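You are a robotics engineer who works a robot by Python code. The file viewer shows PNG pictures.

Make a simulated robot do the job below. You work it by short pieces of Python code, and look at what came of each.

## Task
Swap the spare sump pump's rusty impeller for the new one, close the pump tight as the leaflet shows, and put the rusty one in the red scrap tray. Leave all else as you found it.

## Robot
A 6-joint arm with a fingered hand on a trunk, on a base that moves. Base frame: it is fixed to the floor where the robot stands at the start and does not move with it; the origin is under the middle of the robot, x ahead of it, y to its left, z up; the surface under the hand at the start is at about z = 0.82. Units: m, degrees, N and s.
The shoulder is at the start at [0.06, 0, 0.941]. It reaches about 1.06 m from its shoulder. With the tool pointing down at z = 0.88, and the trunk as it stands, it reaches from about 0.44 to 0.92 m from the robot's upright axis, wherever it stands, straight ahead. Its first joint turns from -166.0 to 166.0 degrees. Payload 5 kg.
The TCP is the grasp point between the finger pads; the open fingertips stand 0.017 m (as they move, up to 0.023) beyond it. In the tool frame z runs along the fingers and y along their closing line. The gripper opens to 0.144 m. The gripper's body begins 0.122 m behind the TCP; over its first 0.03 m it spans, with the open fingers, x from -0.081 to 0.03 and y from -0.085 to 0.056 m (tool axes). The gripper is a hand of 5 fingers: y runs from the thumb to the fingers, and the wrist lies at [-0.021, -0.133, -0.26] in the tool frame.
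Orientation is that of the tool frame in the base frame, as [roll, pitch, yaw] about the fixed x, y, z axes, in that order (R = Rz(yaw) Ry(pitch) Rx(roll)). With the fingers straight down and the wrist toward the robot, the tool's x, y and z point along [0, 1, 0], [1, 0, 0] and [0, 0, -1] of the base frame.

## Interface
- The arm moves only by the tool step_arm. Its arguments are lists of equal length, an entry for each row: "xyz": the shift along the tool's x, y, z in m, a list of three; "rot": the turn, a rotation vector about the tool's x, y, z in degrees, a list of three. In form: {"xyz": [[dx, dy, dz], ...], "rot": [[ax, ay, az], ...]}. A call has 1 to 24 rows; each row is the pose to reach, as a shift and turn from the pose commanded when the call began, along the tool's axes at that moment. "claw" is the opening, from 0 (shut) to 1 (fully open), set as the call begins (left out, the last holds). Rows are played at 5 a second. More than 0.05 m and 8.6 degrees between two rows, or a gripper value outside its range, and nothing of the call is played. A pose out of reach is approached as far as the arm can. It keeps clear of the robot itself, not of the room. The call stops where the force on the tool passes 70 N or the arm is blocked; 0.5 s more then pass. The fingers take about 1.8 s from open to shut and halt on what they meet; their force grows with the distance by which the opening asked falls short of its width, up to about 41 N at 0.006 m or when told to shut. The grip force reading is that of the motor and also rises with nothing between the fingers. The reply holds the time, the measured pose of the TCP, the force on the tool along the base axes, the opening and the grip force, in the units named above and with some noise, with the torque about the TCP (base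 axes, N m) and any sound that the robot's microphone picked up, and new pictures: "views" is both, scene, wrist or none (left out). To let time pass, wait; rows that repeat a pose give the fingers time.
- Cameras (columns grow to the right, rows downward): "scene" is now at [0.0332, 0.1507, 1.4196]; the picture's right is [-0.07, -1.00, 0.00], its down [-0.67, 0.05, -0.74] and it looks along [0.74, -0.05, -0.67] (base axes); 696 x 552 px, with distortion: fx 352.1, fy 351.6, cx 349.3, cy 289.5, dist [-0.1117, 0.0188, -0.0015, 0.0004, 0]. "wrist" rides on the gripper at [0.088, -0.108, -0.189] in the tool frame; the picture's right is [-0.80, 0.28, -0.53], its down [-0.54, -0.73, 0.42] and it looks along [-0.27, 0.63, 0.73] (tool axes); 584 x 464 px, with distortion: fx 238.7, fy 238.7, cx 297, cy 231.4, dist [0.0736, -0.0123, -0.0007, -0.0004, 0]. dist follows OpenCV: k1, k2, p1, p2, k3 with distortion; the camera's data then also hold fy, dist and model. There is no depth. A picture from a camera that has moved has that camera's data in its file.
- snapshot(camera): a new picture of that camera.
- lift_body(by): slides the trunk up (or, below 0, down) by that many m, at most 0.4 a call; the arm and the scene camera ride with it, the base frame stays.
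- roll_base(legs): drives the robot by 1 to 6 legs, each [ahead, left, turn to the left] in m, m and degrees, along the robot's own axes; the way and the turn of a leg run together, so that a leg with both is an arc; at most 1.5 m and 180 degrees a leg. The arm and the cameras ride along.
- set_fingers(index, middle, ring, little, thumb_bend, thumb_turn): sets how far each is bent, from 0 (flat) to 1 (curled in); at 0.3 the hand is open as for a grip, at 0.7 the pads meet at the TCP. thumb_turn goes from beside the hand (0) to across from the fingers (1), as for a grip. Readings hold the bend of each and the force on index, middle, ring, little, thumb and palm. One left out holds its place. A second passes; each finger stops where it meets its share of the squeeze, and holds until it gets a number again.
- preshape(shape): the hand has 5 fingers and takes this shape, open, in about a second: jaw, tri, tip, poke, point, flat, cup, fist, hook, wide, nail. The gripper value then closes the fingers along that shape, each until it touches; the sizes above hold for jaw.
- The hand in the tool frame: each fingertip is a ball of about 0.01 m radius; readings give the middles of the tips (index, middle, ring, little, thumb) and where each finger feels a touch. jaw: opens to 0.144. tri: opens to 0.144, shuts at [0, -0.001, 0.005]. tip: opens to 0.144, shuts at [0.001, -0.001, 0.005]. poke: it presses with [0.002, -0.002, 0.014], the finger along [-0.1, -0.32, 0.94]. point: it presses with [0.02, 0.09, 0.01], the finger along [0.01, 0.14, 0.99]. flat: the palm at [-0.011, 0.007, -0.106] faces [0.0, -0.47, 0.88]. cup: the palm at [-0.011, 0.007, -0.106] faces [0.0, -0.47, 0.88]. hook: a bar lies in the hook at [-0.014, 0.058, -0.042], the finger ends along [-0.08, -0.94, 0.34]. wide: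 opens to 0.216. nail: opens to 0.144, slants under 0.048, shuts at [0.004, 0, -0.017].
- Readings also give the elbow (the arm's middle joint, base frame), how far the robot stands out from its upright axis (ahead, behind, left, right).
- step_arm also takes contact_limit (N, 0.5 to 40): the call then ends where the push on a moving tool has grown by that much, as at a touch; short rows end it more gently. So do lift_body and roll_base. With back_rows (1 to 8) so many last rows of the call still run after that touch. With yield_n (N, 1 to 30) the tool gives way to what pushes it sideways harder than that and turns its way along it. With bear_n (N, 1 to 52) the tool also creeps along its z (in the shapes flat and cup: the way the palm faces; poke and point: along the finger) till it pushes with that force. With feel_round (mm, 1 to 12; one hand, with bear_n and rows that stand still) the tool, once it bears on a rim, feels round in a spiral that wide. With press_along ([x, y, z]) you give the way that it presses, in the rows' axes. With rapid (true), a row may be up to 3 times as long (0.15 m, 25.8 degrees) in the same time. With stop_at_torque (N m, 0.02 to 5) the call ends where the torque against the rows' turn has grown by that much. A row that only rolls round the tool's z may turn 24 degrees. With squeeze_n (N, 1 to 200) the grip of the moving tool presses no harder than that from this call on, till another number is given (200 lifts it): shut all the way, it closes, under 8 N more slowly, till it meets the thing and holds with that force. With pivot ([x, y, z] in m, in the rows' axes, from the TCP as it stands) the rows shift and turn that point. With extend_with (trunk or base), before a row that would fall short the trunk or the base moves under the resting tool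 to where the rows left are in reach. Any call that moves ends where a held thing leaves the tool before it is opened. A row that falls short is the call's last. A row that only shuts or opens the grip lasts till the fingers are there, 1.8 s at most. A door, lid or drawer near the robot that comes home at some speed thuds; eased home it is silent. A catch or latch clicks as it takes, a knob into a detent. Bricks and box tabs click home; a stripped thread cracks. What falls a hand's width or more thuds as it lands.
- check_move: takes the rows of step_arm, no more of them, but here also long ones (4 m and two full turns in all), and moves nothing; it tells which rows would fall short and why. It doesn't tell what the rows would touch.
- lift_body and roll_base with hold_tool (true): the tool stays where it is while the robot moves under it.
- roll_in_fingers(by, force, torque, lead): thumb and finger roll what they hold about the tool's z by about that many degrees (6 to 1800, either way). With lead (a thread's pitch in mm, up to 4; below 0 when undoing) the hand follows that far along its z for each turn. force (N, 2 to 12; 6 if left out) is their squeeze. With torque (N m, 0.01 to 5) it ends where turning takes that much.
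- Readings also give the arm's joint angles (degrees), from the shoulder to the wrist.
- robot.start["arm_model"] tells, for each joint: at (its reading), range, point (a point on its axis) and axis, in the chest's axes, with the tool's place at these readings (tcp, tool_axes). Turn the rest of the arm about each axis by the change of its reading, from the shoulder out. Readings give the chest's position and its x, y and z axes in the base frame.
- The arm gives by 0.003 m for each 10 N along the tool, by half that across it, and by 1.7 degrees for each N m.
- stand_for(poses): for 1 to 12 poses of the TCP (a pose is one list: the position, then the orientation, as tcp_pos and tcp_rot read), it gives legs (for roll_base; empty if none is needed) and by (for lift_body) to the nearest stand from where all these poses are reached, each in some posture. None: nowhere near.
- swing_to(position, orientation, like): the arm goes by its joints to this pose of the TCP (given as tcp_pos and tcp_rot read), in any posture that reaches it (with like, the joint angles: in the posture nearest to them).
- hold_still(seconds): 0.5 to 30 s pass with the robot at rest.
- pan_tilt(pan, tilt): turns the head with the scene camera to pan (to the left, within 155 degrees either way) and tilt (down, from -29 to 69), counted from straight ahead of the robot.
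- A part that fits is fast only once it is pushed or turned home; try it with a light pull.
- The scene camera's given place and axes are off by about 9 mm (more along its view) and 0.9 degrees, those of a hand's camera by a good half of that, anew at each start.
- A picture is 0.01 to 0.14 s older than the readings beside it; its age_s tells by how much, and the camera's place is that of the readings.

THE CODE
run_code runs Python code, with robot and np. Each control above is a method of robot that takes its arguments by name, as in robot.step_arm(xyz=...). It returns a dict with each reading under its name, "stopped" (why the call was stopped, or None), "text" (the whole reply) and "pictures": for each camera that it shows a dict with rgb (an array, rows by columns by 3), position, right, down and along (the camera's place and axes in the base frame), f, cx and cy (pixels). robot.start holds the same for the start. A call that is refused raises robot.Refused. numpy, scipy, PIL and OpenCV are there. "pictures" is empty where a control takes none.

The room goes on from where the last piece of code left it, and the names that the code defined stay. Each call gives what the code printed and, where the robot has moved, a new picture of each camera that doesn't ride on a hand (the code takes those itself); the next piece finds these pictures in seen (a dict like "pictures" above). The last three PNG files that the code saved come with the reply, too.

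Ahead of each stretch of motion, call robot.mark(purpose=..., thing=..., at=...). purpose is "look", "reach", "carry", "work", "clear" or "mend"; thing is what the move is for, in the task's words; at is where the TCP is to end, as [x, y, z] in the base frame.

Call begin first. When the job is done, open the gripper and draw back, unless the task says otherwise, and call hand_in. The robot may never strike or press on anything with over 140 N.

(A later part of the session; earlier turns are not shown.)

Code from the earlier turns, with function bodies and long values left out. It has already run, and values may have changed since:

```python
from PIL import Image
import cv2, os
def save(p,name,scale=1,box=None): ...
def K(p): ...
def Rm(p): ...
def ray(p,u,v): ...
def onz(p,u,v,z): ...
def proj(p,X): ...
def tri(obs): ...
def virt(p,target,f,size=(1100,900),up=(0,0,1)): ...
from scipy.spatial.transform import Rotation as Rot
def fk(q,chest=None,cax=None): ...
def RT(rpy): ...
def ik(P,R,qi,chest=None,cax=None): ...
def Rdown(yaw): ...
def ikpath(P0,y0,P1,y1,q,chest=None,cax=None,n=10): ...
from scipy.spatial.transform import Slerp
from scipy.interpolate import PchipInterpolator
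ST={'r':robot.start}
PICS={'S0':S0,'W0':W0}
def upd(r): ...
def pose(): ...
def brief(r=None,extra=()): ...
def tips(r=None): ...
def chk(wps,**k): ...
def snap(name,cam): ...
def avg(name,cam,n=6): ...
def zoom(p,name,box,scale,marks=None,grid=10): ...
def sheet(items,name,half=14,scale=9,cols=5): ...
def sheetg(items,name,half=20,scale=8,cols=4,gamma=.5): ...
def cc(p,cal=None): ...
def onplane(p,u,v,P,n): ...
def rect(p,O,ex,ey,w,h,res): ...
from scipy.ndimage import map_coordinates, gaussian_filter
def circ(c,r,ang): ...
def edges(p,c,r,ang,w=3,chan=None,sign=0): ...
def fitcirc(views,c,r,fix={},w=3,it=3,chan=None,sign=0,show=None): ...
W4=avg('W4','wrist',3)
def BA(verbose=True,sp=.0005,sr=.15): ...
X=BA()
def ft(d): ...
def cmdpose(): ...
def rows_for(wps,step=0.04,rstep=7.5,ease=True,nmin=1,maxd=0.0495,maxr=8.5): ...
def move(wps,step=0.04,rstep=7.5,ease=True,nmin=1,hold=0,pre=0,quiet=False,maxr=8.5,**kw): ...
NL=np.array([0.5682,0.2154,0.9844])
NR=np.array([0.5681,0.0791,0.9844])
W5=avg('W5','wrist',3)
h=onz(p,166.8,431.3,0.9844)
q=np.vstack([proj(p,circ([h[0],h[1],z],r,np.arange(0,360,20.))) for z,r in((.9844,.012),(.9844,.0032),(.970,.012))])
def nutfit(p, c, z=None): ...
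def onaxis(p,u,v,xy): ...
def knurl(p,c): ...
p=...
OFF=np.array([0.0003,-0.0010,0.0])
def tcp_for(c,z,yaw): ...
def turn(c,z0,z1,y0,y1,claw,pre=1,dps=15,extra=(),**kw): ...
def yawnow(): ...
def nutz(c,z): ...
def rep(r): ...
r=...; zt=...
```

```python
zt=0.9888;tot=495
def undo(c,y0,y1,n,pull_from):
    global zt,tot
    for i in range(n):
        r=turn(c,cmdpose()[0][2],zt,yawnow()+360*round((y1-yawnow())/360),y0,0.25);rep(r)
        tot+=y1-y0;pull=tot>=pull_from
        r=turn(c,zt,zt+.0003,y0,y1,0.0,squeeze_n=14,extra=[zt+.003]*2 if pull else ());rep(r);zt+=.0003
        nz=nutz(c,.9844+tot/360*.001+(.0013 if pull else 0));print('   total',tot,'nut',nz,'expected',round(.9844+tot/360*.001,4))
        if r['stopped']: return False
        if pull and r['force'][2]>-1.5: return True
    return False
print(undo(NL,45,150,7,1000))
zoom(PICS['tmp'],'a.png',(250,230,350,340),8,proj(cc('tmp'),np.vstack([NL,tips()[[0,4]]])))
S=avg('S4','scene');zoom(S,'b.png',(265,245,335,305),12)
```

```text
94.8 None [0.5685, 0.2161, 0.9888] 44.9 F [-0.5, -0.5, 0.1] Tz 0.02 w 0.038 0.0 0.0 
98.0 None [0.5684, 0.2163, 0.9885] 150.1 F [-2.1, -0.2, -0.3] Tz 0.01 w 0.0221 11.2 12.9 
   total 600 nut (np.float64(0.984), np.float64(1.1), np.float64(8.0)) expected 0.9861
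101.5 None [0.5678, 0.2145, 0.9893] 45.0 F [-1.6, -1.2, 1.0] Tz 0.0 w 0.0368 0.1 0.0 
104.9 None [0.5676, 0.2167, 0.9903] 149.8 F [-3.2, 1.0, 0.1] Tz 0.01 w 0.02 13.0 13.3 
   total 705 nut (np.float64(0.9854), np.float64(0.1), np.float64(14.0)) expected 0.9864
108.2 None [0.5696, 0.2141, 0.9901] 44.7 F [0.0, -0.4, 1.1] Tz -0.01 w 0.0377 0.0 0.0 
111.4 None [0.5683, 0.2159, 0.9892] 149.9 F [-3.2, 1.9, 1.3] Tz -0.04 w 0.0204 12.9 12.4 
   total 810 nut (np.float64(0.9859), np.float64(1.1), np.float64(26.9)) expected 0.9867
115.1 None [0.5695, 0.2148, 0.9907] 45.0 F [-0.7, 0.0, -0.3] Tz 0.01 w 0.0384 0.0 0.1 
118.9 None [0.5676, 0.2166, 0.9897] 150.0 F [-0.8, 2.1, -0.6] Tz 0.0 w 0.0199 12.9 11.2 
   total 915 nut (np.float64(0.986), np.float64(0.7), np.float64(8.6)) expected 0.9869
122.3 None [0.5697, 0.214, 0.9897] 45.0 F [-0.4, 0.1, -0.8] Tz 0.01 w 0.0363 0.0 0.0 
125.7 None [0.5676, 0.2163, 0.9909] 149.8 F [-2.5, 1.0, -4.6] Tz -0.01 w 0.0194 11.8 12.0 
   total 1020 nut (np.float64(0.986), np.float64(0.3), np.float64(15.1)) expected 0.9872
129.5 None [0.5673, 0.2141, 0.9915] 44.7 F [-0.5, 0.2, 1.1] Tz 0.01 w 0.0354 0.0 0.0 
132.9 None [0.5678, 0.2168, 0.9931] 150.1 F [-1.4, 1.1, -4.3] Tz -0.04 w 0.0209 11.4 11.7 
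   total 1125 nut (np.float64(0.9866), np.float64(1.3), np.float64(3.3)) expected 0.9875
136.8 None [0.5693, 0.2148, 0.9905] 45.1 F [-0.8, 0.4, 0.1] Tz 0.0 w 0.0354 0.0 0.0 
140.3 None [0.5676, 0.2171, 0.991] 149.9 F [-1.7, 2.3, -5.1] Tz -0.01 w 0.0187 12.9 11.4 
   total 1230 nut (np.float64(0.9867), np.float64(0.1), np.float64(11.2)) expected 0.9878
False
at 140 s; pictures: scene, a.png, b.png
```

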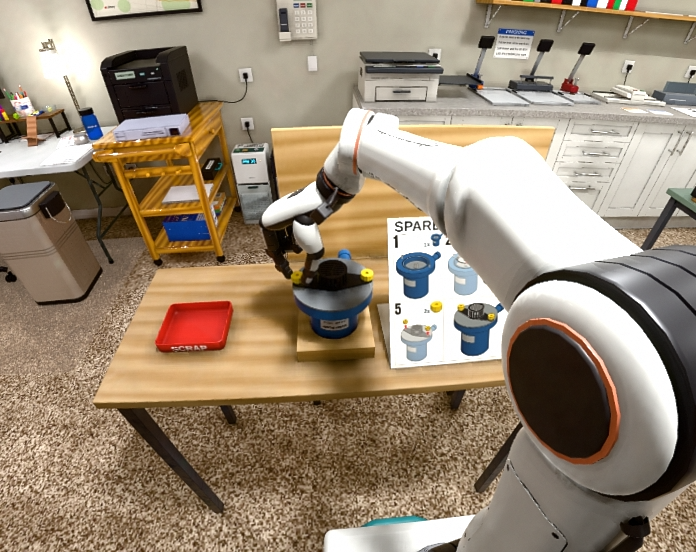

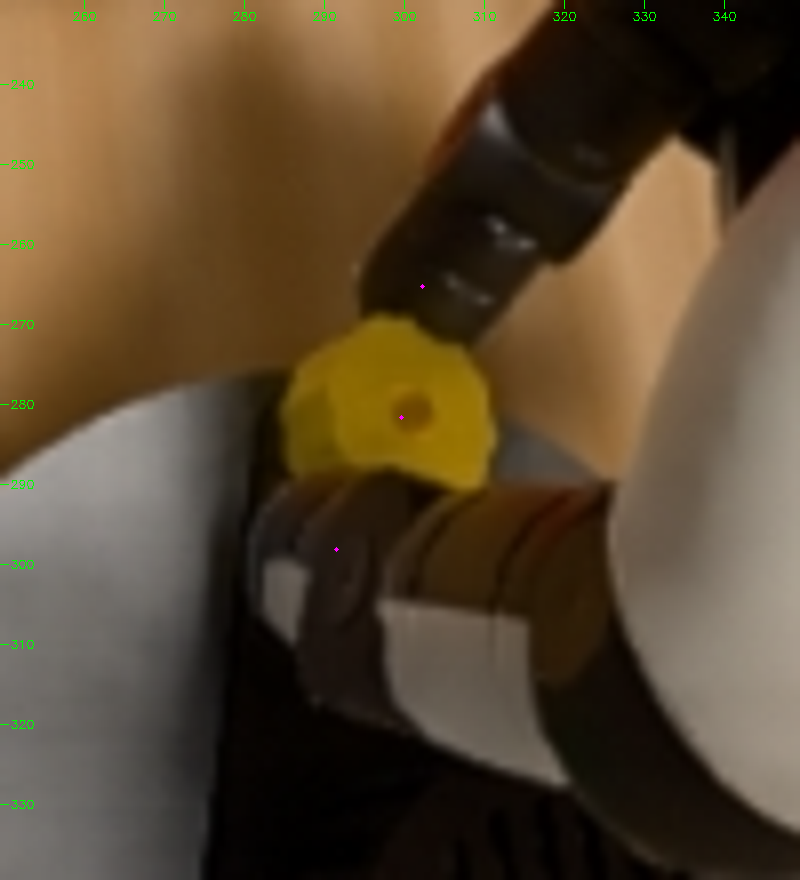

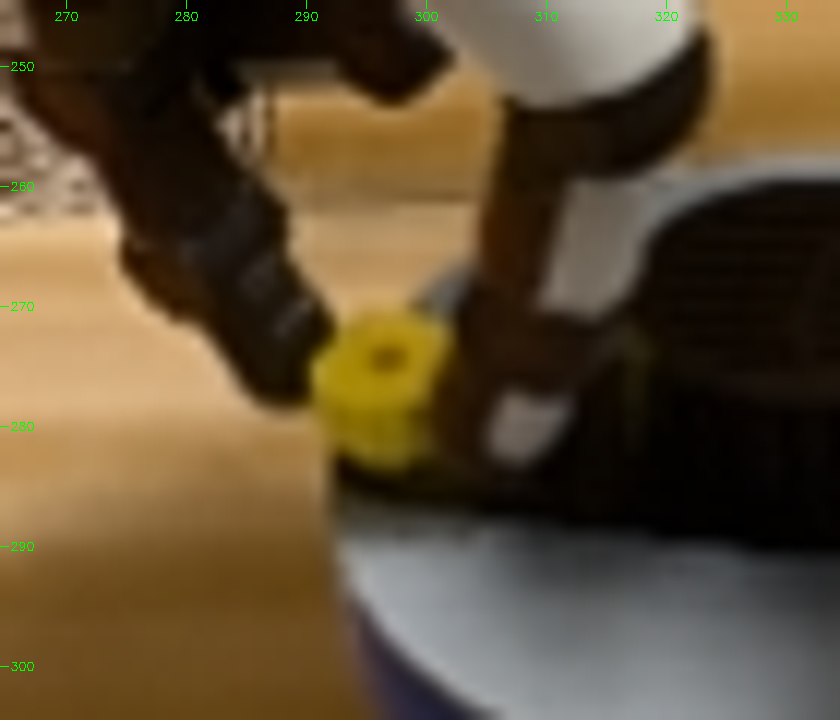

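```python
print(onaxis(cc('S4'),296.8,274.3,NL),PICS['S4']['position'])
zt=0.9902
print(undo(NL,45,150,4,1000))
zoom(PICS['tmp'],'a.png',(250,230,350,340),8,proj(cc('tmp'),np.vstack([NL,tips()[[0,4]]])))
S=avg('S5','scene');zoom(S,'b.png',(265,245,335,305),12)
```

```text
(np.float64(0.9878999999999958), np.float64(0.2521314980133636)) [0.0341 0.1507 1.4195]
144.4 None [0.5692, 0.2156, 0.9891] 45.1 F [0.5, -0.2, -0.3] Tz -0.01 w 0.0387 0.0 0.1 
147.9 None [0.5677, 0.2163, 0.9894] 150.1 F [-3.8, 1.5, -4.6] Tz -0.03 w 0.0212 11.0 11.4 
   total 1335 nut (np.float64(0.9866), np.float64(1.7), np.float64(29.6)) expected 0.9881
152.2 None [0.5695, 0.2137, 0.9912] 44.9 F [-1.1, 0.2, -0.2] Tz 0.02 w 0.0373 0.1 0.1 
155.5 None [0.5693, 0.2158, 0.9925] 150.1 F [-2.5, 0.3, -4.7] Tz -0.02 w 0.0201 11.9 12.7 
   total 1440 nut (np.float64(0.9886), np.float64(0.9), np.float64(9.6)) expected 0.9884
159.5 None [0.5687, 0.2121, 0.9908] 45.1 F [-0.4, -0.1, 0.1] Tz -0.02 w 0.0358 0.0 0.0 
163.2 None [0.5692, 0.2162, 0.9952] 150.0 F [-0.4, 0.0, -0.5] Tz 0.0 w 0.0201 12.7 12.4 
   total 1545 nut (np.float64(0.9934), np.float64(1.3), np.float64(22.9)) expected 0.9887
True
at 163 s; pictures: scene, a.png, b.png
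```

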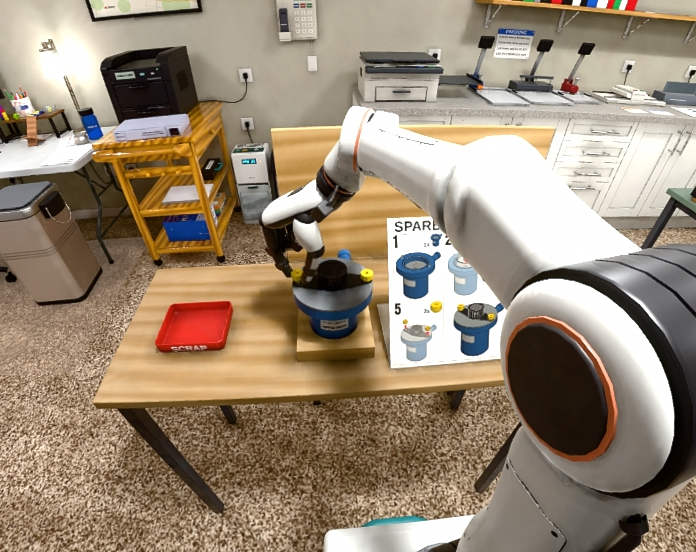

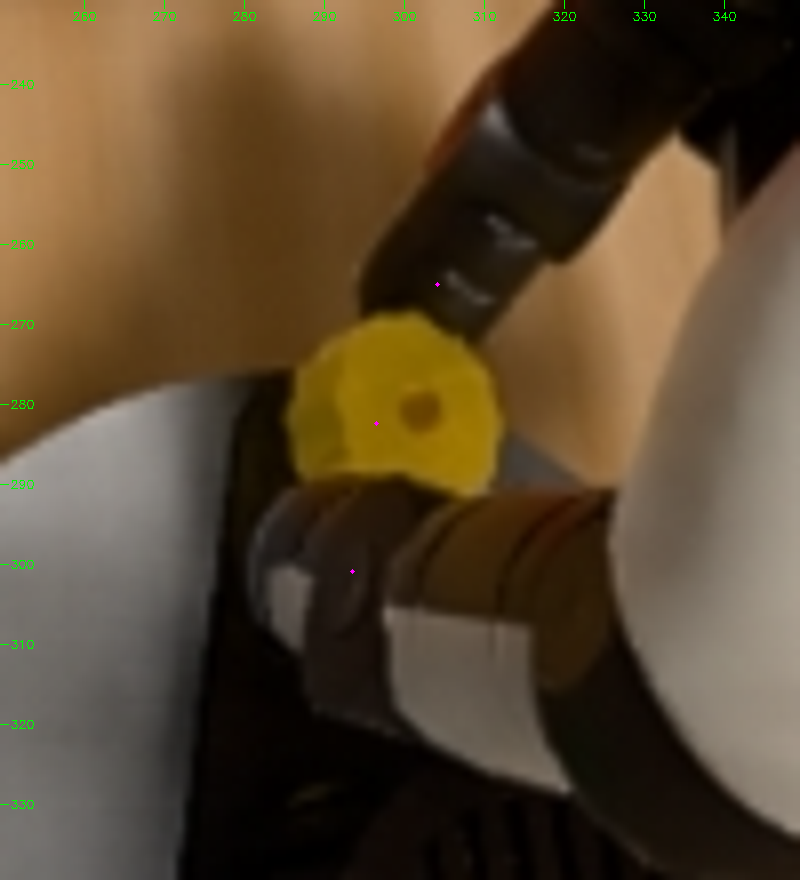

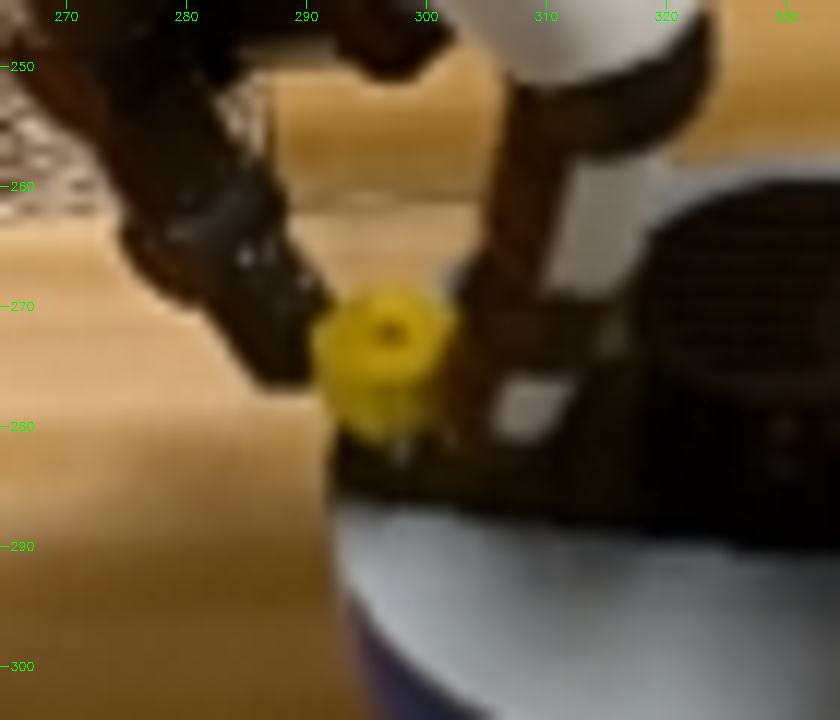

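```python
zoom(PICS['S1'],'a.png',(145,290,245,365),10);zoom(PICS['W1'],'b.png',(0,150,185,280),6)
for a,b in [((172.5,305),(89,160.5)),((232.5,302),(174,211)),((223.5,346),(124,267)),((156,347),(10,207))]:
    print(tri([(cc('S1'),*a),(cc('W1'),*b)]))
ch=np.array(ST['r']['chest position']);qc=np.array(ST['r']['joint angles'])
for P,y in [([.48,.32,.838],150),([.55,.33,.838],-35),([.462,.47,.85],90),([.735,.32,.85],90),([.568,.147,.97],90),([.568,.079,.987],-105),([.568,.079,.987],-35),([.568,.079,1.03],-105),([.568,.2154,.987],45),([.568,.2154,.987],150),([.6,.46,.85],90)]:
    for dz in (0.12,.18,.235):
        q,e=ikpath([.568,.215,.99],150,P,y,qc,ch+[0,0,dz],n=20);print(P,y,dz,q.round(0),round(e,4))
```

```text
(array([0.6556, 0.5348, 0.8415]), [array([-0.3, -0. ]), array([0.4, 0.2])])
(array([0.6565, 0.3894, 0.8398]), [array([-0.8,  0.3]), array([1.2, 0.2])])
(array([0.5345, 0.3913, 0.8243]), [array([-0.2,  0.1]), array([0.3, 0. ])])
(array([0.5425, 0.5472, 0.8217]), [array([-0.4, -0. ]), array([0.8, 0.3])])
[0.48, 0.32, 0.838] 150 0.12 [ -28.   15.    0.  126.   66.   23. -104.] 0.0
[0.48, 0.32, 0.838] 150 0.18 [ -28.   23.    0.  126.   90.   22. -128.] 0.0
[0.48, 0.32, 0.838] 150 0.235 [ -28.   32.    0.  125.  108.   24. -149.] 0.0
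[0.55, 0.33, 0.838] -35 0.12 [-39.  57.   0.  56. -56. 129. 119.] 0.0
[0.55, 0.33, 0.838] -35 0.18 [-39.  62.   0.  56. -51. 121. 125.] 0.0
[0.55, 0.33, 0.838] -35 0.235 [-39.  67.   0.  55. -48. 116. 128.] 0.0
[0.462, 0.47, 0.85] 90 0.12 [-59.  27.   0. 106. -66.  46.  88.] 0.0
[0.462, 0.47, 0.85] 90 0.18 [-59.  33.   0. 106. -72.  42.  98.] 0.0
[0.462, 0.47, 0.85] 90 0.235 [-59.  40.   0. 105. 122. -39. -52.] 0.0
[0.735, 0.32, 0.85] 90 0.12 [-29.  40.   0.  84. -47.  32.  51.] 0.0
[0.735, 0.32, 0.85] 90 0.18 [-29.  45.   0.  85. -54.  27.  61.] 0.0
[0.735, 0.32, 0.85] 90 0.235 [-29.  51.   0.  84. -62.  24.  72.] 0.0
[0.568, 0.147, 0.97] 90 0.12 [-19.  -2.   0. 124. -35.  28.  33.] 0.0
[0.568, 0.147, 0.97] 90 0.18 [-19.   4.   0. 128. -46.  20.  50.] 0.0
[0.568, 0.147, 0.97] 90 0.235 [-19.  10.   0. 130. -71.  14.  79.] 0.0
[0.568, 0.079, 0.987] -105 0.12 [ -6.  36.   0.  70. -40. 139. 148.] 0.0
[0.568, 0.079, 0.987] -105 0.18 [ -6.  39.   0.  74. -33. 127. 154.] 0.0
[0.568, 0.079, 0.987] -105 0.235 [ -6.  42.   0.  77. -28. 118. 158.] 0.0
[0.568, 0.079, 0.987] -35 0.12 [-19.  28.   0.  82. -65. 125. 103.] 0.0
[0.568, 0.079, 0.987] -35 0.18 [-19.  32.   0.  86. -59. 115. 111.] 0.0
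[0.568, 0.079, 0.987] -35 0.235 [-19.  36.   0.  88. -54. 107. 117.] 0.0
[0.568, 0.079, 1.03] -105 0.12 [ -6.  35.   0.  66. -49. 150. 140.] 0.0
[0.568, 0.079, 1.03] -105 0.18 [ -6.  37.   0.  71. -38. 135. 150.] 0.0
[0.568, 0.079, 1.03] -105 0.235 [ -6.  40.   0.  75. -31. 125. 155.] 0.0
[0.568, 0.2154, 0.987] 45 0.12 [-36.  12.   0. 105. -63.  75.  80.] 0.0
[0.568, 0.2154, 0.987] 45 0.18 [-36.  16.   0. 109. -63.  68.  88.] 0.0
[0.568, 0.2154, 0.987] 45 0.235 [-36.  21.   0. 111. -65.  62.  97.] 0.0
[0.568, 0.2154, 0.987] 150 0.12 [-11.   8.   0. 110.  28.  51. -88.] 0.0
[0.568, 0.2154, 0.987] 150 0.18 [-11.  12.   0. 114.  37.  44. -95.] 0.0
[0.568, 0.2154, 0.987] 150 0.235 [ -11.   18.    0.  116.   46.   38. -104.] 0.0
[0.6, 0.46, 0.85] 90 0.12 [-47.  37.   0.  89. -59.  43.  71.] 0.0
[0.6, 0.46, 0.85] 90 0.18 [-47.  42.   0.  90. -64.  38.  80.] 0.0
[0.6, 0.46, 0.85] 90 0.235 [-47.  48.   0.  89. -70.  35.  89.] 0.0
at 163 s; pictures: a.png, b.png
```

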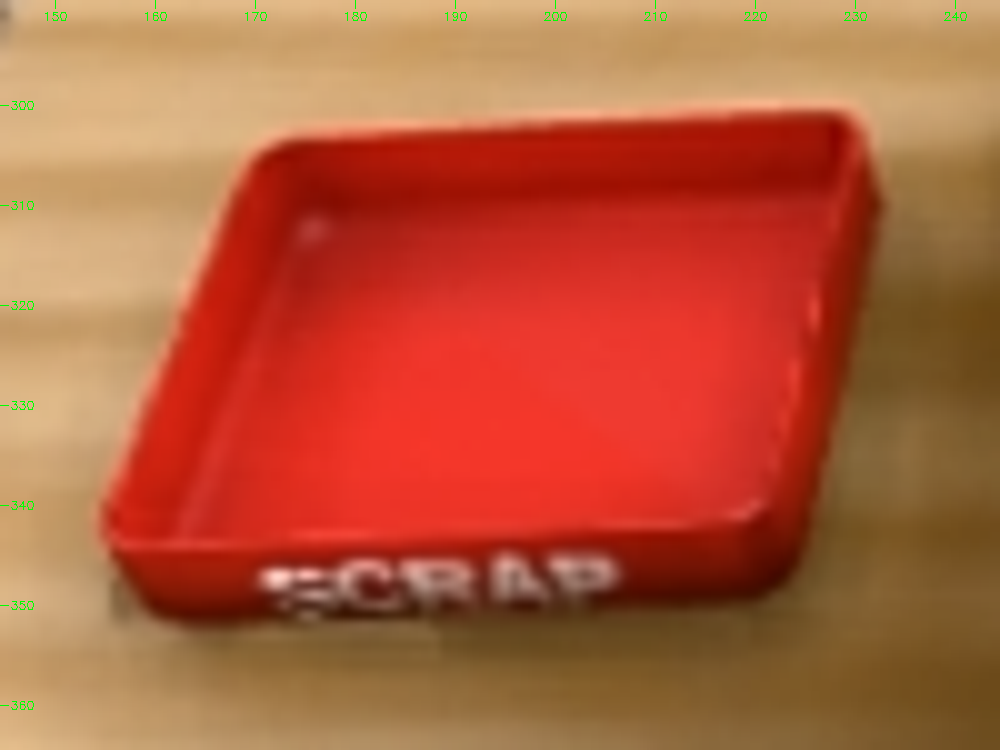

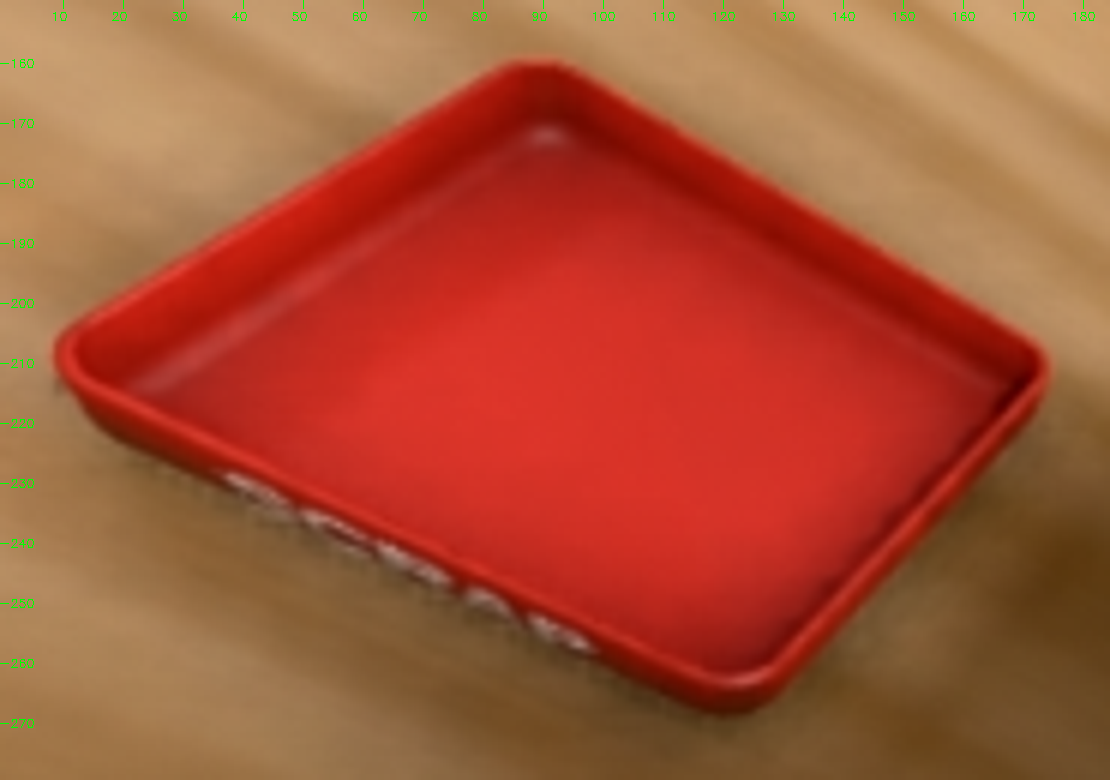

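```python
robot.mark(purpose='carry',thing='left thumb nut to the table',at=[0.56,0.32,0.838])
r=move([([0.568,0.217,1.015],150),([0.563,0.295,1.01],150),([0.56,0.32,0.94],150),([0.56,0.32,0.846],150)],step=[.012,.035,.04,.035])
r=move([([0.56,0.32,0.830],150)],step=0.004,ease=False,contact_limit=2.5);print(r['text'])
W6=avg('W6','wrist',3);zoom(W6,'a.png',(250,230,350,340),8);os.remove('b.png')
```

```text
{'t': 166.0, 'stopped': None, 'tcp_pos': [0.5592, 0.3221, 0.8463], 'tcp_rot': [-179.9, -0.1, 150.0], 'force': [-0.3, 0.2, 0.6], 'torque': [-0.01, 0.0, -0.01], 'grip_width': 0.0201, 'finger_force': 14.2, 'finger forces': [12.5, 0.0, 0.0, 0.1, 12.5, 0.1]}
{'t': 167.5, 'stopped': "stopped in row 5: the force on the tool changed by as much as was asked; the commanded pose now lies on the row's line, as far along as the tool got", 'tcp_pos': [0.5607, 0.3206, 0.8376], 'tcp_rot': [180.0, -0.1, 150.0], 'force': [-0.8, -0.1, 0.3], 'torque': [0.02, 0.01, -0.01], 'grip_width': 0.0202, 'finger_force': 14.2, 'finger forces': [13.8, 0.0, 0.0, 0.1, 12.9, 0.0]}
t: 167.5
tcp_pos: [0.5607, 0.3206, 0.8376]
tcp_rot: [180.0, -0.1, 150.0]
force: [-0.8, -0.1, 0.3]
torque: [0.02, 0.01, -0.01]
grip_width: 0.0202
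finger_force: 14.2
shape: tip
bend: [0.66, 1.0, 1.0, 1.0, 0.63, 1.0]
finger forces: [13.8, 0.0, 0.0, 0.1, 12.9, 0.0]
fingertips: [[0.0012, 0.0171, 0.0047], [-0.0118, -0.0034, -0.0829], [-0.0357, -0.0056, -0.0931], [-0.0515, -0.008, -0.0992], [0.0006, -0.0231, 0.0041]]
touch: [[0.0014, 0.0108, 0.0056], -, -, -, [0.0016, -0.0138, 0.0041]]
joint angles: [-23.2, 13.1, 0.0, 107.9, 29.3, 40.0, -75.5]
elbow: [0.1695, 0.047, 1.2802]
joints allow a turn about the tool's z of: [10.0, -90.0]
trunk travel left (down, up): [-0.35, 0.24]
robot x, y, heading: [0.0013, -0.0003, 0.0]
stands out: [0.652, 0.319, 0.381, 0.319]
chest position: [0.0008, 0.0016, 0.9419]
chest axes: [[1.0, 0.0, -0.0009], [0.0, 1.0, -0.001], [0.0009, 0.001, 1.0]]
head pan, tilt: [-4.1, 42.1]
stopped in row 5: the force on the tool changed by as much as was asked; the commanded pose now lies on the row's line, as far along as the tool got
at 168 s; pictures: scene, a.png
```

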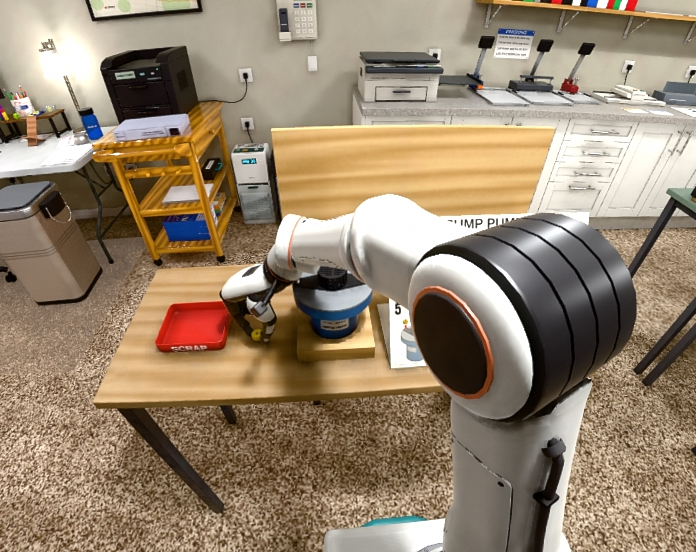

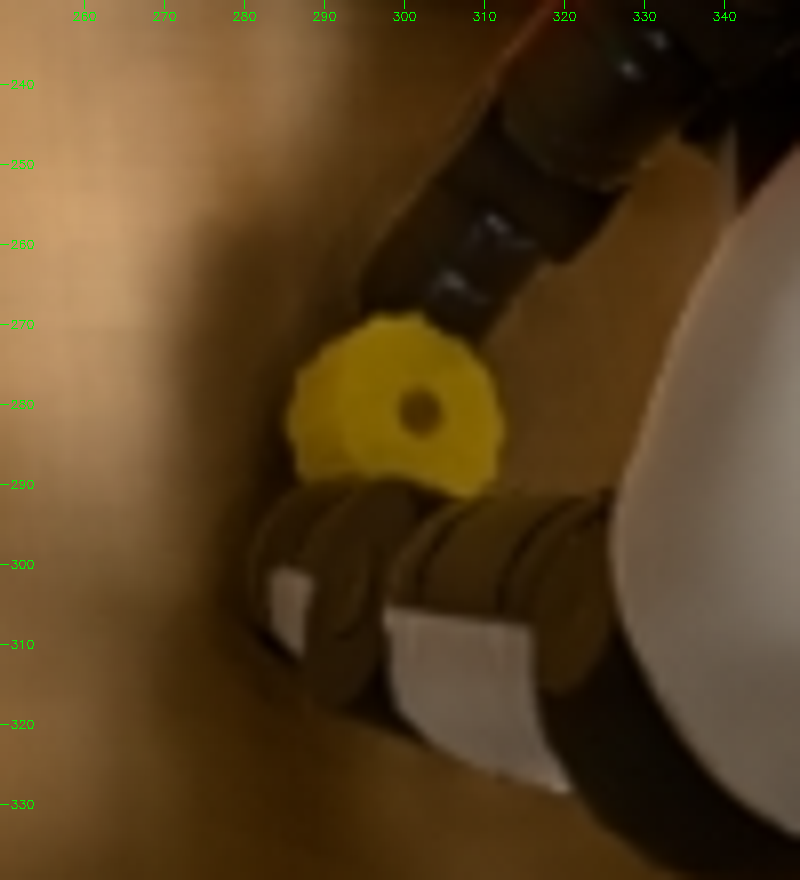

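```python
robot.mark(purpose='clear',thing='left thumb nut',at=[0.56,0.32,0.88])
r=move([([0.5605,0.3205,0.885],150)],step=0.02,pre=1,claw=0.25)
W7=avg('W7','wrist',3)
u,v=nutfit(cc(W7),[.5605,.3205,.834]);N1=onz(cc(W7),u,v,.834);print('nut1',N1)
robot.mark(purpose='reach',thing='right thumb nut of the pump',at=[0.568,0.085,1.03])
r=upd(robot.lift_body(by=0.15));brief(r,('chest position','joint angles'))
wp=[([0.56,0.29,1.045],90),([0.563,0.24,1.05],10),([0.566,0.18,1.05],-50),([0.568,0.115,1.04],-70)]
xyz,rot=rows_for(wp,step=.03,rstep=12,maxr=14);print(len(xyz),robot.check_move(xyz=xyz,rot=rot)['text'])
zoom(W7,'a.png',(230,230,350,340),8,[(u,v)])
```

```text
{'t': 169.9, 'stopped': None, 'tcp_pos': [0.5603, 0.3198, 0.8865], 'tcp_rot': [180.0, 0.0, 150.0], 'force': [-0.1, -0.9, -0.3], 'torque': [0.01, 0.01, 0.01], 'grip_width': 0.0366, 'finger_force': 0.0, 'finger forces': [0.0, 0.1, 0.0, 0.0, 0.0, 0.0]}
nut1 [0.5582 0.3183 0.834 ]
{'t': 172.3, 'stopped': None, 'tcp_pos': [0.5603, 0.3208, 1.0358], 'tcp_rot': [-179.9, -0.1, 150.0], 'force': [-0.8, 0.0, 0.2], 'torque': [0.04, -0.05, 0.02], 'grip_width': 0.0361, 'finger_force': 0.1, 'finger forces': [0.0, 0.1, 0.0, 0.1, 0.0, 0.0], 'chest position': [0.0018, 0.0013, 1.0901], 'joint angles': [-23.2, 10.4, 0.0, 104.3, 22.5, 46.1, -70.8]}
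20 would fall short: row 16, 17, 18, 19, 20 (row 16: joint 6 at its end (1 is at the shoulder); short by 0.006 m and 95.0 degrees; another posture of the arm reaches the last pose; with extend_with the robot looks for a place from which the rows are in reach)
fingertips at the last pose, as now bent (base frame): [[0.542, 0.106, 1.036], [0.569, 0.128, 1.108], [0.566, 0.151, 1.119], [0.561, 0.168, 1.129], [0.595, 0.125, 1.037]]
at 172 s; pictures: scene, a.png
```

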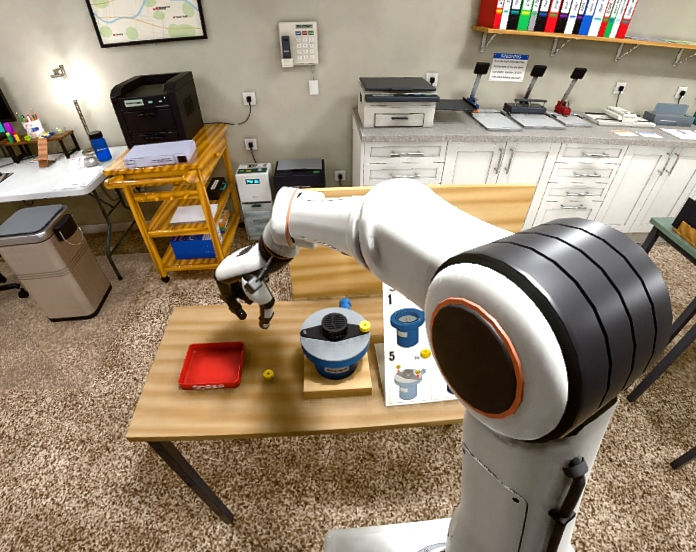

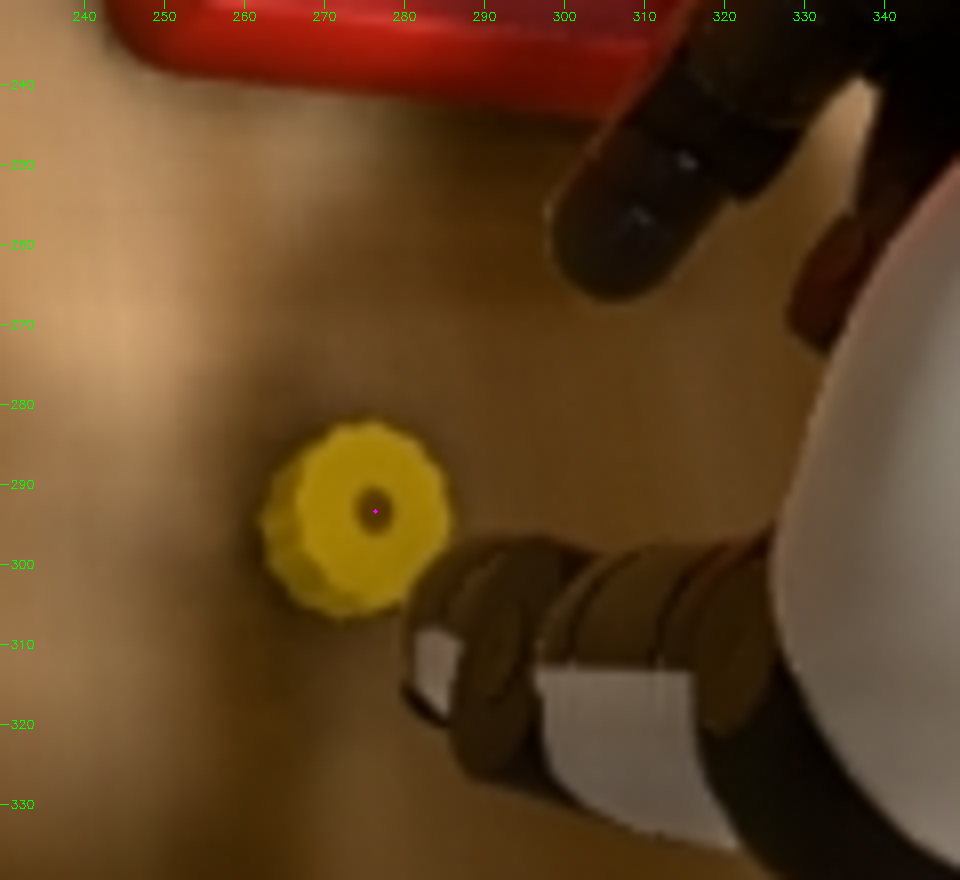

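```python
ch=np.array(ST['r']['chest position']);qc=np.array(ST['r']['joint angles'])
def trace(wps,dz=0,n=4,q=None,P=None,y=None,show=True):
    P0,R0=pose();P=P0 if P is None else np.array(P);y=yawnow() if y is None else y;q=np.array(ST['r']['joint angles']) if q is None else q
    c=np.array(ST['r']['chest position'])+[0,0,dz];out=[]
    for P1,y1 in wps:
        for a in np.linspace(0,1,n+1)[1:]:
            q,e=ikpath(P+(np.array(P1)-P)*(a-1/n),y+(y1-y)*(a-1/n),P+(np.array(P1)-P)*a,y+(y1-y)*a,q,c,n=3);out.append(q)
            if show: print((P+(np.array(P1)-P)*a).round(3),round(y+(y1-y)*a),q.round(0),round(e,4))
        P=np.array(P1);y=y1
    return np.array(out)
for dz in (0,.085):
    print(dz);trace(wp+[([.568,.079,1.02],-70),([.568,.079,.987],-70)],dz,n=2)
```

```text
0
[0.56  0.305 1.04 ] 120 [-29.   4.   0. 111.  -7.  32. -10.] 0.0
[0.56  0.29  1.045] 90 [-36.   4.   0. 111. -46.  46.  46.] 0.0
[0.562 0.265 1.047] 50 [-41.  13.   0. 100. -63.  79.  75.] 0.0
[0.563 0.24  1.05 ] 10 [-39.  25.   0.  83. -69. 113.  86.] 0.0
[0.564 0.21  1.05 ] -20 [-33.  32.   0.  71. -73. 135.  92.] 0.0
[0.566 0.18  1.05 ] -50 [-25.  37.   0.  63. -75. 154.  99.] 0.0
[0.567 0.148 1.045] -60 [-21.  37.   0.  65. -71. 153. 105.] 0.0
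[0.568 0.115 1.04 ] -70 [-16.  36.   0.  66. -66. 152. 113.] 0.0
[0.568 0.097 1.03 ] -70 [-15.  36.   0.  69. -63. 147. 115.] 0.0
[0.568 0.079 1.02 ] -70 [-13.  35.   0.  71. -61. 143. 116.] 0.0
[0.568 0.079 1.004] -70 [-13.  36.   0.  72. -58. 139. 119.] 0.0
[0.568 0.079 0.987] -70 [-13.  37.   0.  73. -55. 136. 122.] 0.0
0.085
[0.56  0.305 1.04 ] 120 [-29.  10.   0. 117.  -3.  18.  -7.] 0.0
[0.56  0.29  1.045] 90 [-36.  10.   0. 116. -54.  35.  62.] 0.0
[0.562 0.265 1.047] 50 [-41.  18.   0. 106. -63.  69.  86.] 0.0
[0.563 0.24  1.05 ] 10 [-39.  29.   0.  89. -63. 100.  98.] 0.0
[0.564 0.21  1.05 ] -20 [-33.  36.   0.  78. -62. 119. 106.] 0.0
[0.566 0.18  1.05 ] -50 [-25.  40.   0.  70. -58. 133. 117.] 0.0
[0.567 0.148 1.045] -60 [-21.  40.   0.  72. -54. 132. 123.] 0.0
[0.568 0.115 1.04 ] -70 [-16.  40.   0.  73. -50. 131. 128.] 0.0
[0.568 0.097 1.03 ] -70 [-15.  40.   0.  75. -49. 129. 129.] 0.0
[0.568 0.079 1.02 ] -70 [-13.  39.   0.  76. -49. 126. 129.] 0.0
[0.568 0.079 1.004] -70 [-13.  40.   0.  77. -47. 123. 131.] 0.0
[0.568 0.079 0.987] -70 [-13.  42.   0.  78. -45. 120. 133.] 0.0
at 172 s; pictures: none, as the robot has not moved
```

```python
_rows=rows_for
def rows_for(*a,**k):
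    xyz,rot=_rows(*a,**k);rot=np.array(rot)
    for i in range(1,len(rot)):
        n=np.linalg.norm(rot[i])
        if n>1e-6:
            alt=rot[i]*(n-360)/n
            if np.linalg.norm(alt-rot[i-1])<np.linalg.norm(rot[i]-rot[i-1]): rot[i]=alt
    return xyz,rot.tolist()
xyz,rot=rows_for(wp,step=.03,rstep=11,maxr=14);t=robot.check_move(xyz=xyz,rot=rot)['text'];print(len(xyz),t)
if t.startswith('every'):
    r=move(wp,step=.03,rstep=11,maxr=14,rapid=True);print(r['text'])
    W8=avg('W8','wrist',3);save(W8,'a.png',2)
```

```text
22 every row is in reach
fingertips at the last pose, as now bent (base frame): [[0.542, 0.106, 1.036], [0.569, 0.128, 1.108], [0.566, 0.151, 1.119], [0.561, 0.168, 1.129], [0.595, 0.125, 1.037]]
{'t': 177.1, 'stopped': None, 'tcp_pos': [0.5685, 0.1154, 1.04], 'tcp_rot': [180.0, 0.1, -70.2], 'force': [-0.6, -0.1, -0.1], 'torque': [0.02, 0.03, 0.0], 'grip_width': 0.0361, 'finger_force': 0.1, 'finger forces': [0.1, 0.0, 0.1, 0.0, 0.1, 0.1]}
t: 177.1
tcp_pos: [0.5685, 0.1154, 1.04]
tcp_rot: [180.0, 0.1, -70.2]
force: [-0.6, -0.1, -0.1]
torque: [0.02, 0.03, 0.0]
grip_width: 0.0361
finger_force: 0.1
shape: tip
bend: [0.6, 0.93, 0.95, 0.96, 0.61, 1.0]
finger forces: [0.1, 0.0, 0.1, 0.0, 0.1, 0.1]
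fingertips: [[0.0, 0.0281, 0.0044], [-0.0122, -0.0051, -0.067], [-0.0352, -0.009, -0.0776], [-0.0519, -0.0112, -0.0888], [0.0001, -0.0291, 0.0032]]
joint angles: [-15.9, 36.1, 0.0, 66.6, -65.4, 151.3, 112.8]
elbow: [0.291, 0.0657, 1.3539]
joints allow a turn about the tool's z of: [50.0, -160.0]
trunk travel left (down, up): [-0.5, 0.09]
robot x, y, heading: [0.0013, -0.0003, 0.0]
stands out: [0.752, 0.319, 0.319, 0.319]
chest position: [0.0023, 0.0011, 1.0901]
chest axes: [[1.0, 0.0001, -0.0013], [-0.0001, 1.0, -0.0009], [0.0013, 0.0009, 1.0]]
head pan, tilt: [-4.1, 42.1]
at 177 s; pictures: scene, a.png
```

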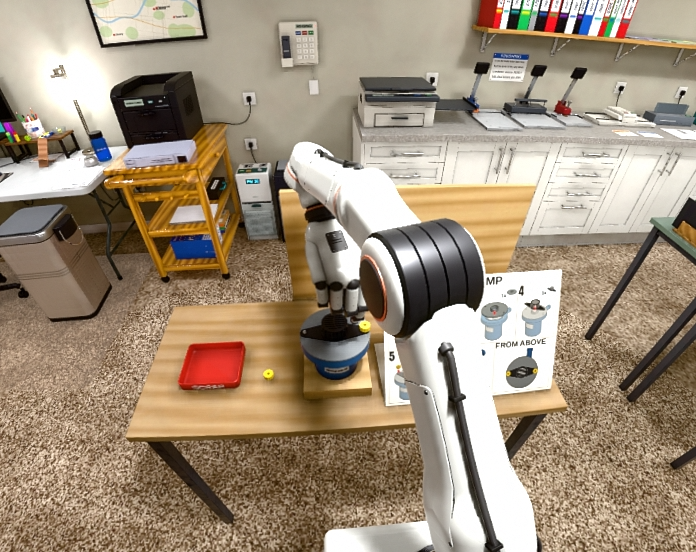

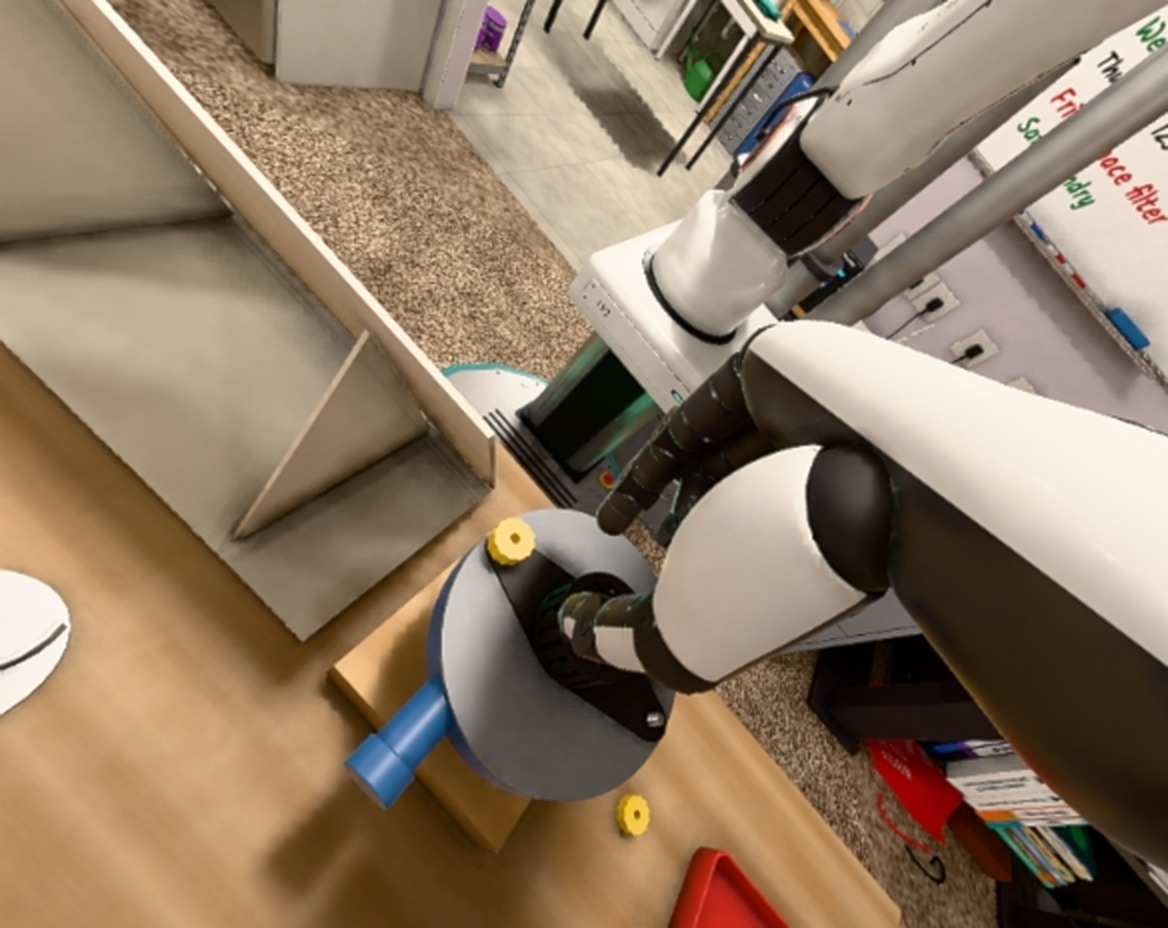

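```python
p=cc(W8)
print('white',[onz(p,u,v,.824).round(3) for u,v in [(0,285),(20,290),(35,310),(25,337),(0,357)]])
print(proj(p,[NR,[NL[0],NL[1],.975],X['leafBL'],N1,[.6035,.0399,1.0853]]))
zoom(W8,'a.png',(215,190,350,320),8,proj(p,[NR,X['leafBL'],[.6035,.0399,1.0853]]))
zoom(W8,'b.png',(0,270,70,370),8)
zoom(W8,'c.png',(295,330,350,425),10,proj(p,[[NL[0],NL[1],.975],[NL[0],NL[1],.970],N1]))
```

```text
white [array([ 0.719, -0.089,  0.824]), array([ 0.711, -0.074,  0.824]), array([ 0.714, -0.046,  0.824]), array([ 0.733, -0.026,  0.824]), array([ 0.753, -0.022,  0.824])]
[[256.0379 268.4151]
 [329.1006 359.1341]
 [246.4715 243.1101]
 [318.4545 406.242 ]
 [245.5115 213.421 ]]
at 177 s; pictures: a.png, b.png, c.png
```

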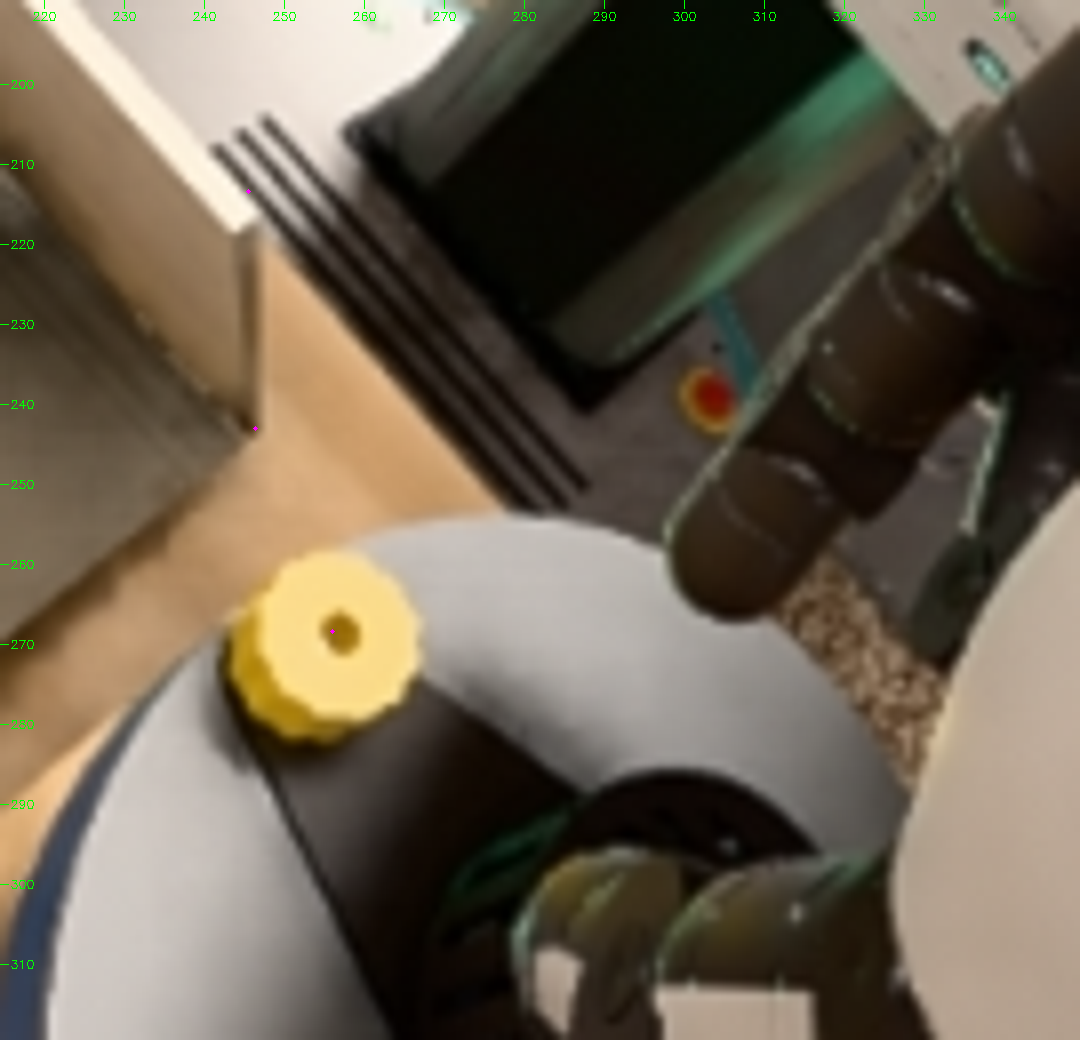

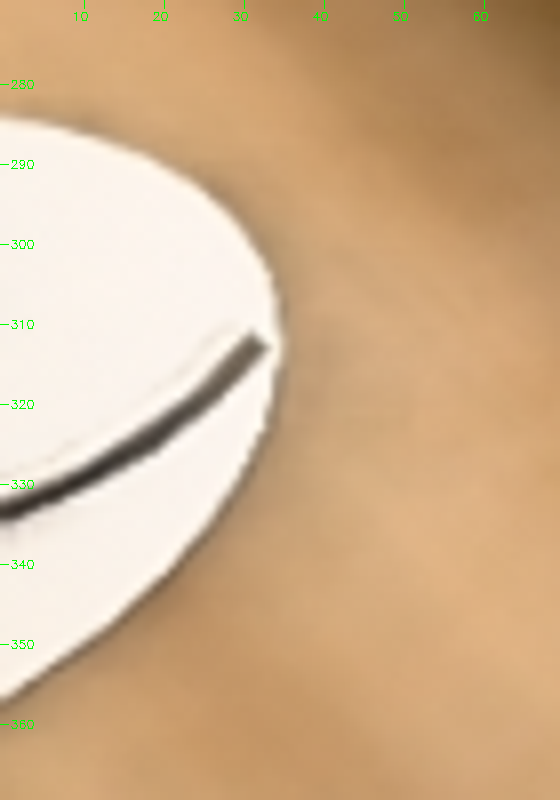

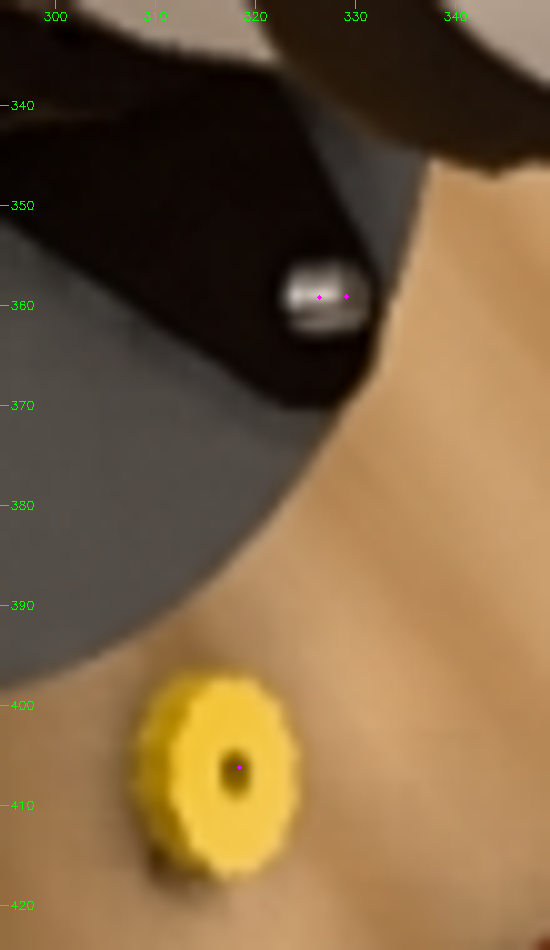

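```python
TL,e=tri([(cc('S3'),386.5,217.7),(cc('W8'),246.7,216.4)]);print(TL,e)
S6=avg('S6','scene')
HM={'idx':[(0,.019,.005,.009),(.003,.037,-.008,.011),(.007,.055,-.038,.0115),(.013,.046,-.088,.014)],
'thb':[(0,-.022,.004,.011),(0,-.031,-.022,.014),(.002,-.038,-.055,.015),(.006,-.042,-.085,.025),(.008,-.04,-.12,.02)],
'mid':[(-.012,.044,-.088,.013),(-.012,.035,-.044,.012),(-.012,.005,-.05,.011)],
'palm':[(.012,.035,-.105,.018),(.012,-.02,-.15,.022)]}
def spheres(open_=0):
    o=[]
    for k,c in HM.items():
        c=np.array(c,float)
        if k=='idx': c[:,1]+=open_*np.array([1,.85,.5,0])
        if k=='thb': c[:,1]-=open_*np.array([1,.8,.5,.3,0])
        for a,b in zip(c[:-1],c[1:]): o+=[a+(b-a)*t for t in np.linspace(0,1,5)]
    return np.array(o)
def overlay(pn,half,sc,open_=0):
    p=cc(pn);st=p['state'];P=np.array(st['tcp_pos']);R=RT(st['tcp_rot']);s=spheres(open_);Xs=s[:,:3]@R.T+P
    q=proj(p,Xs);m=q.mean(0).astype(int);box=(m[0]-half,m[1]-half,m[0]+half,m[1]+half);a=zoom(p,None,box,sc,grid=0)
    for (u,v),x,r in zip(q,Xs,s[:,3]): cv2.circle(a,(int((u-box[0]+.5)*sc),int((v-box[1]+.5)*sc)),int(sc*p['f']*r/((x-p['position'])@p['along'])),(0,255,0),1)
    return a
Image.fromarray(np.vstack([np.hstack([overlay('S1',60,5,.02),overlay('S3',60,5),overlay('S4',60,5)]),np.hstack([overlay('S6',60,5,.009),overlay('W8',150,2,.009),overlay('S2',60,5,.011)])])).save('a.png')
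for f in('b.png','c.png'): os.remove(f)
```

```text
[0.6036 0.0414 1.0843] [array([-0.3,  0.1]), array([-0.4, -0.7])]
at 177 s; pictures: a.png
```

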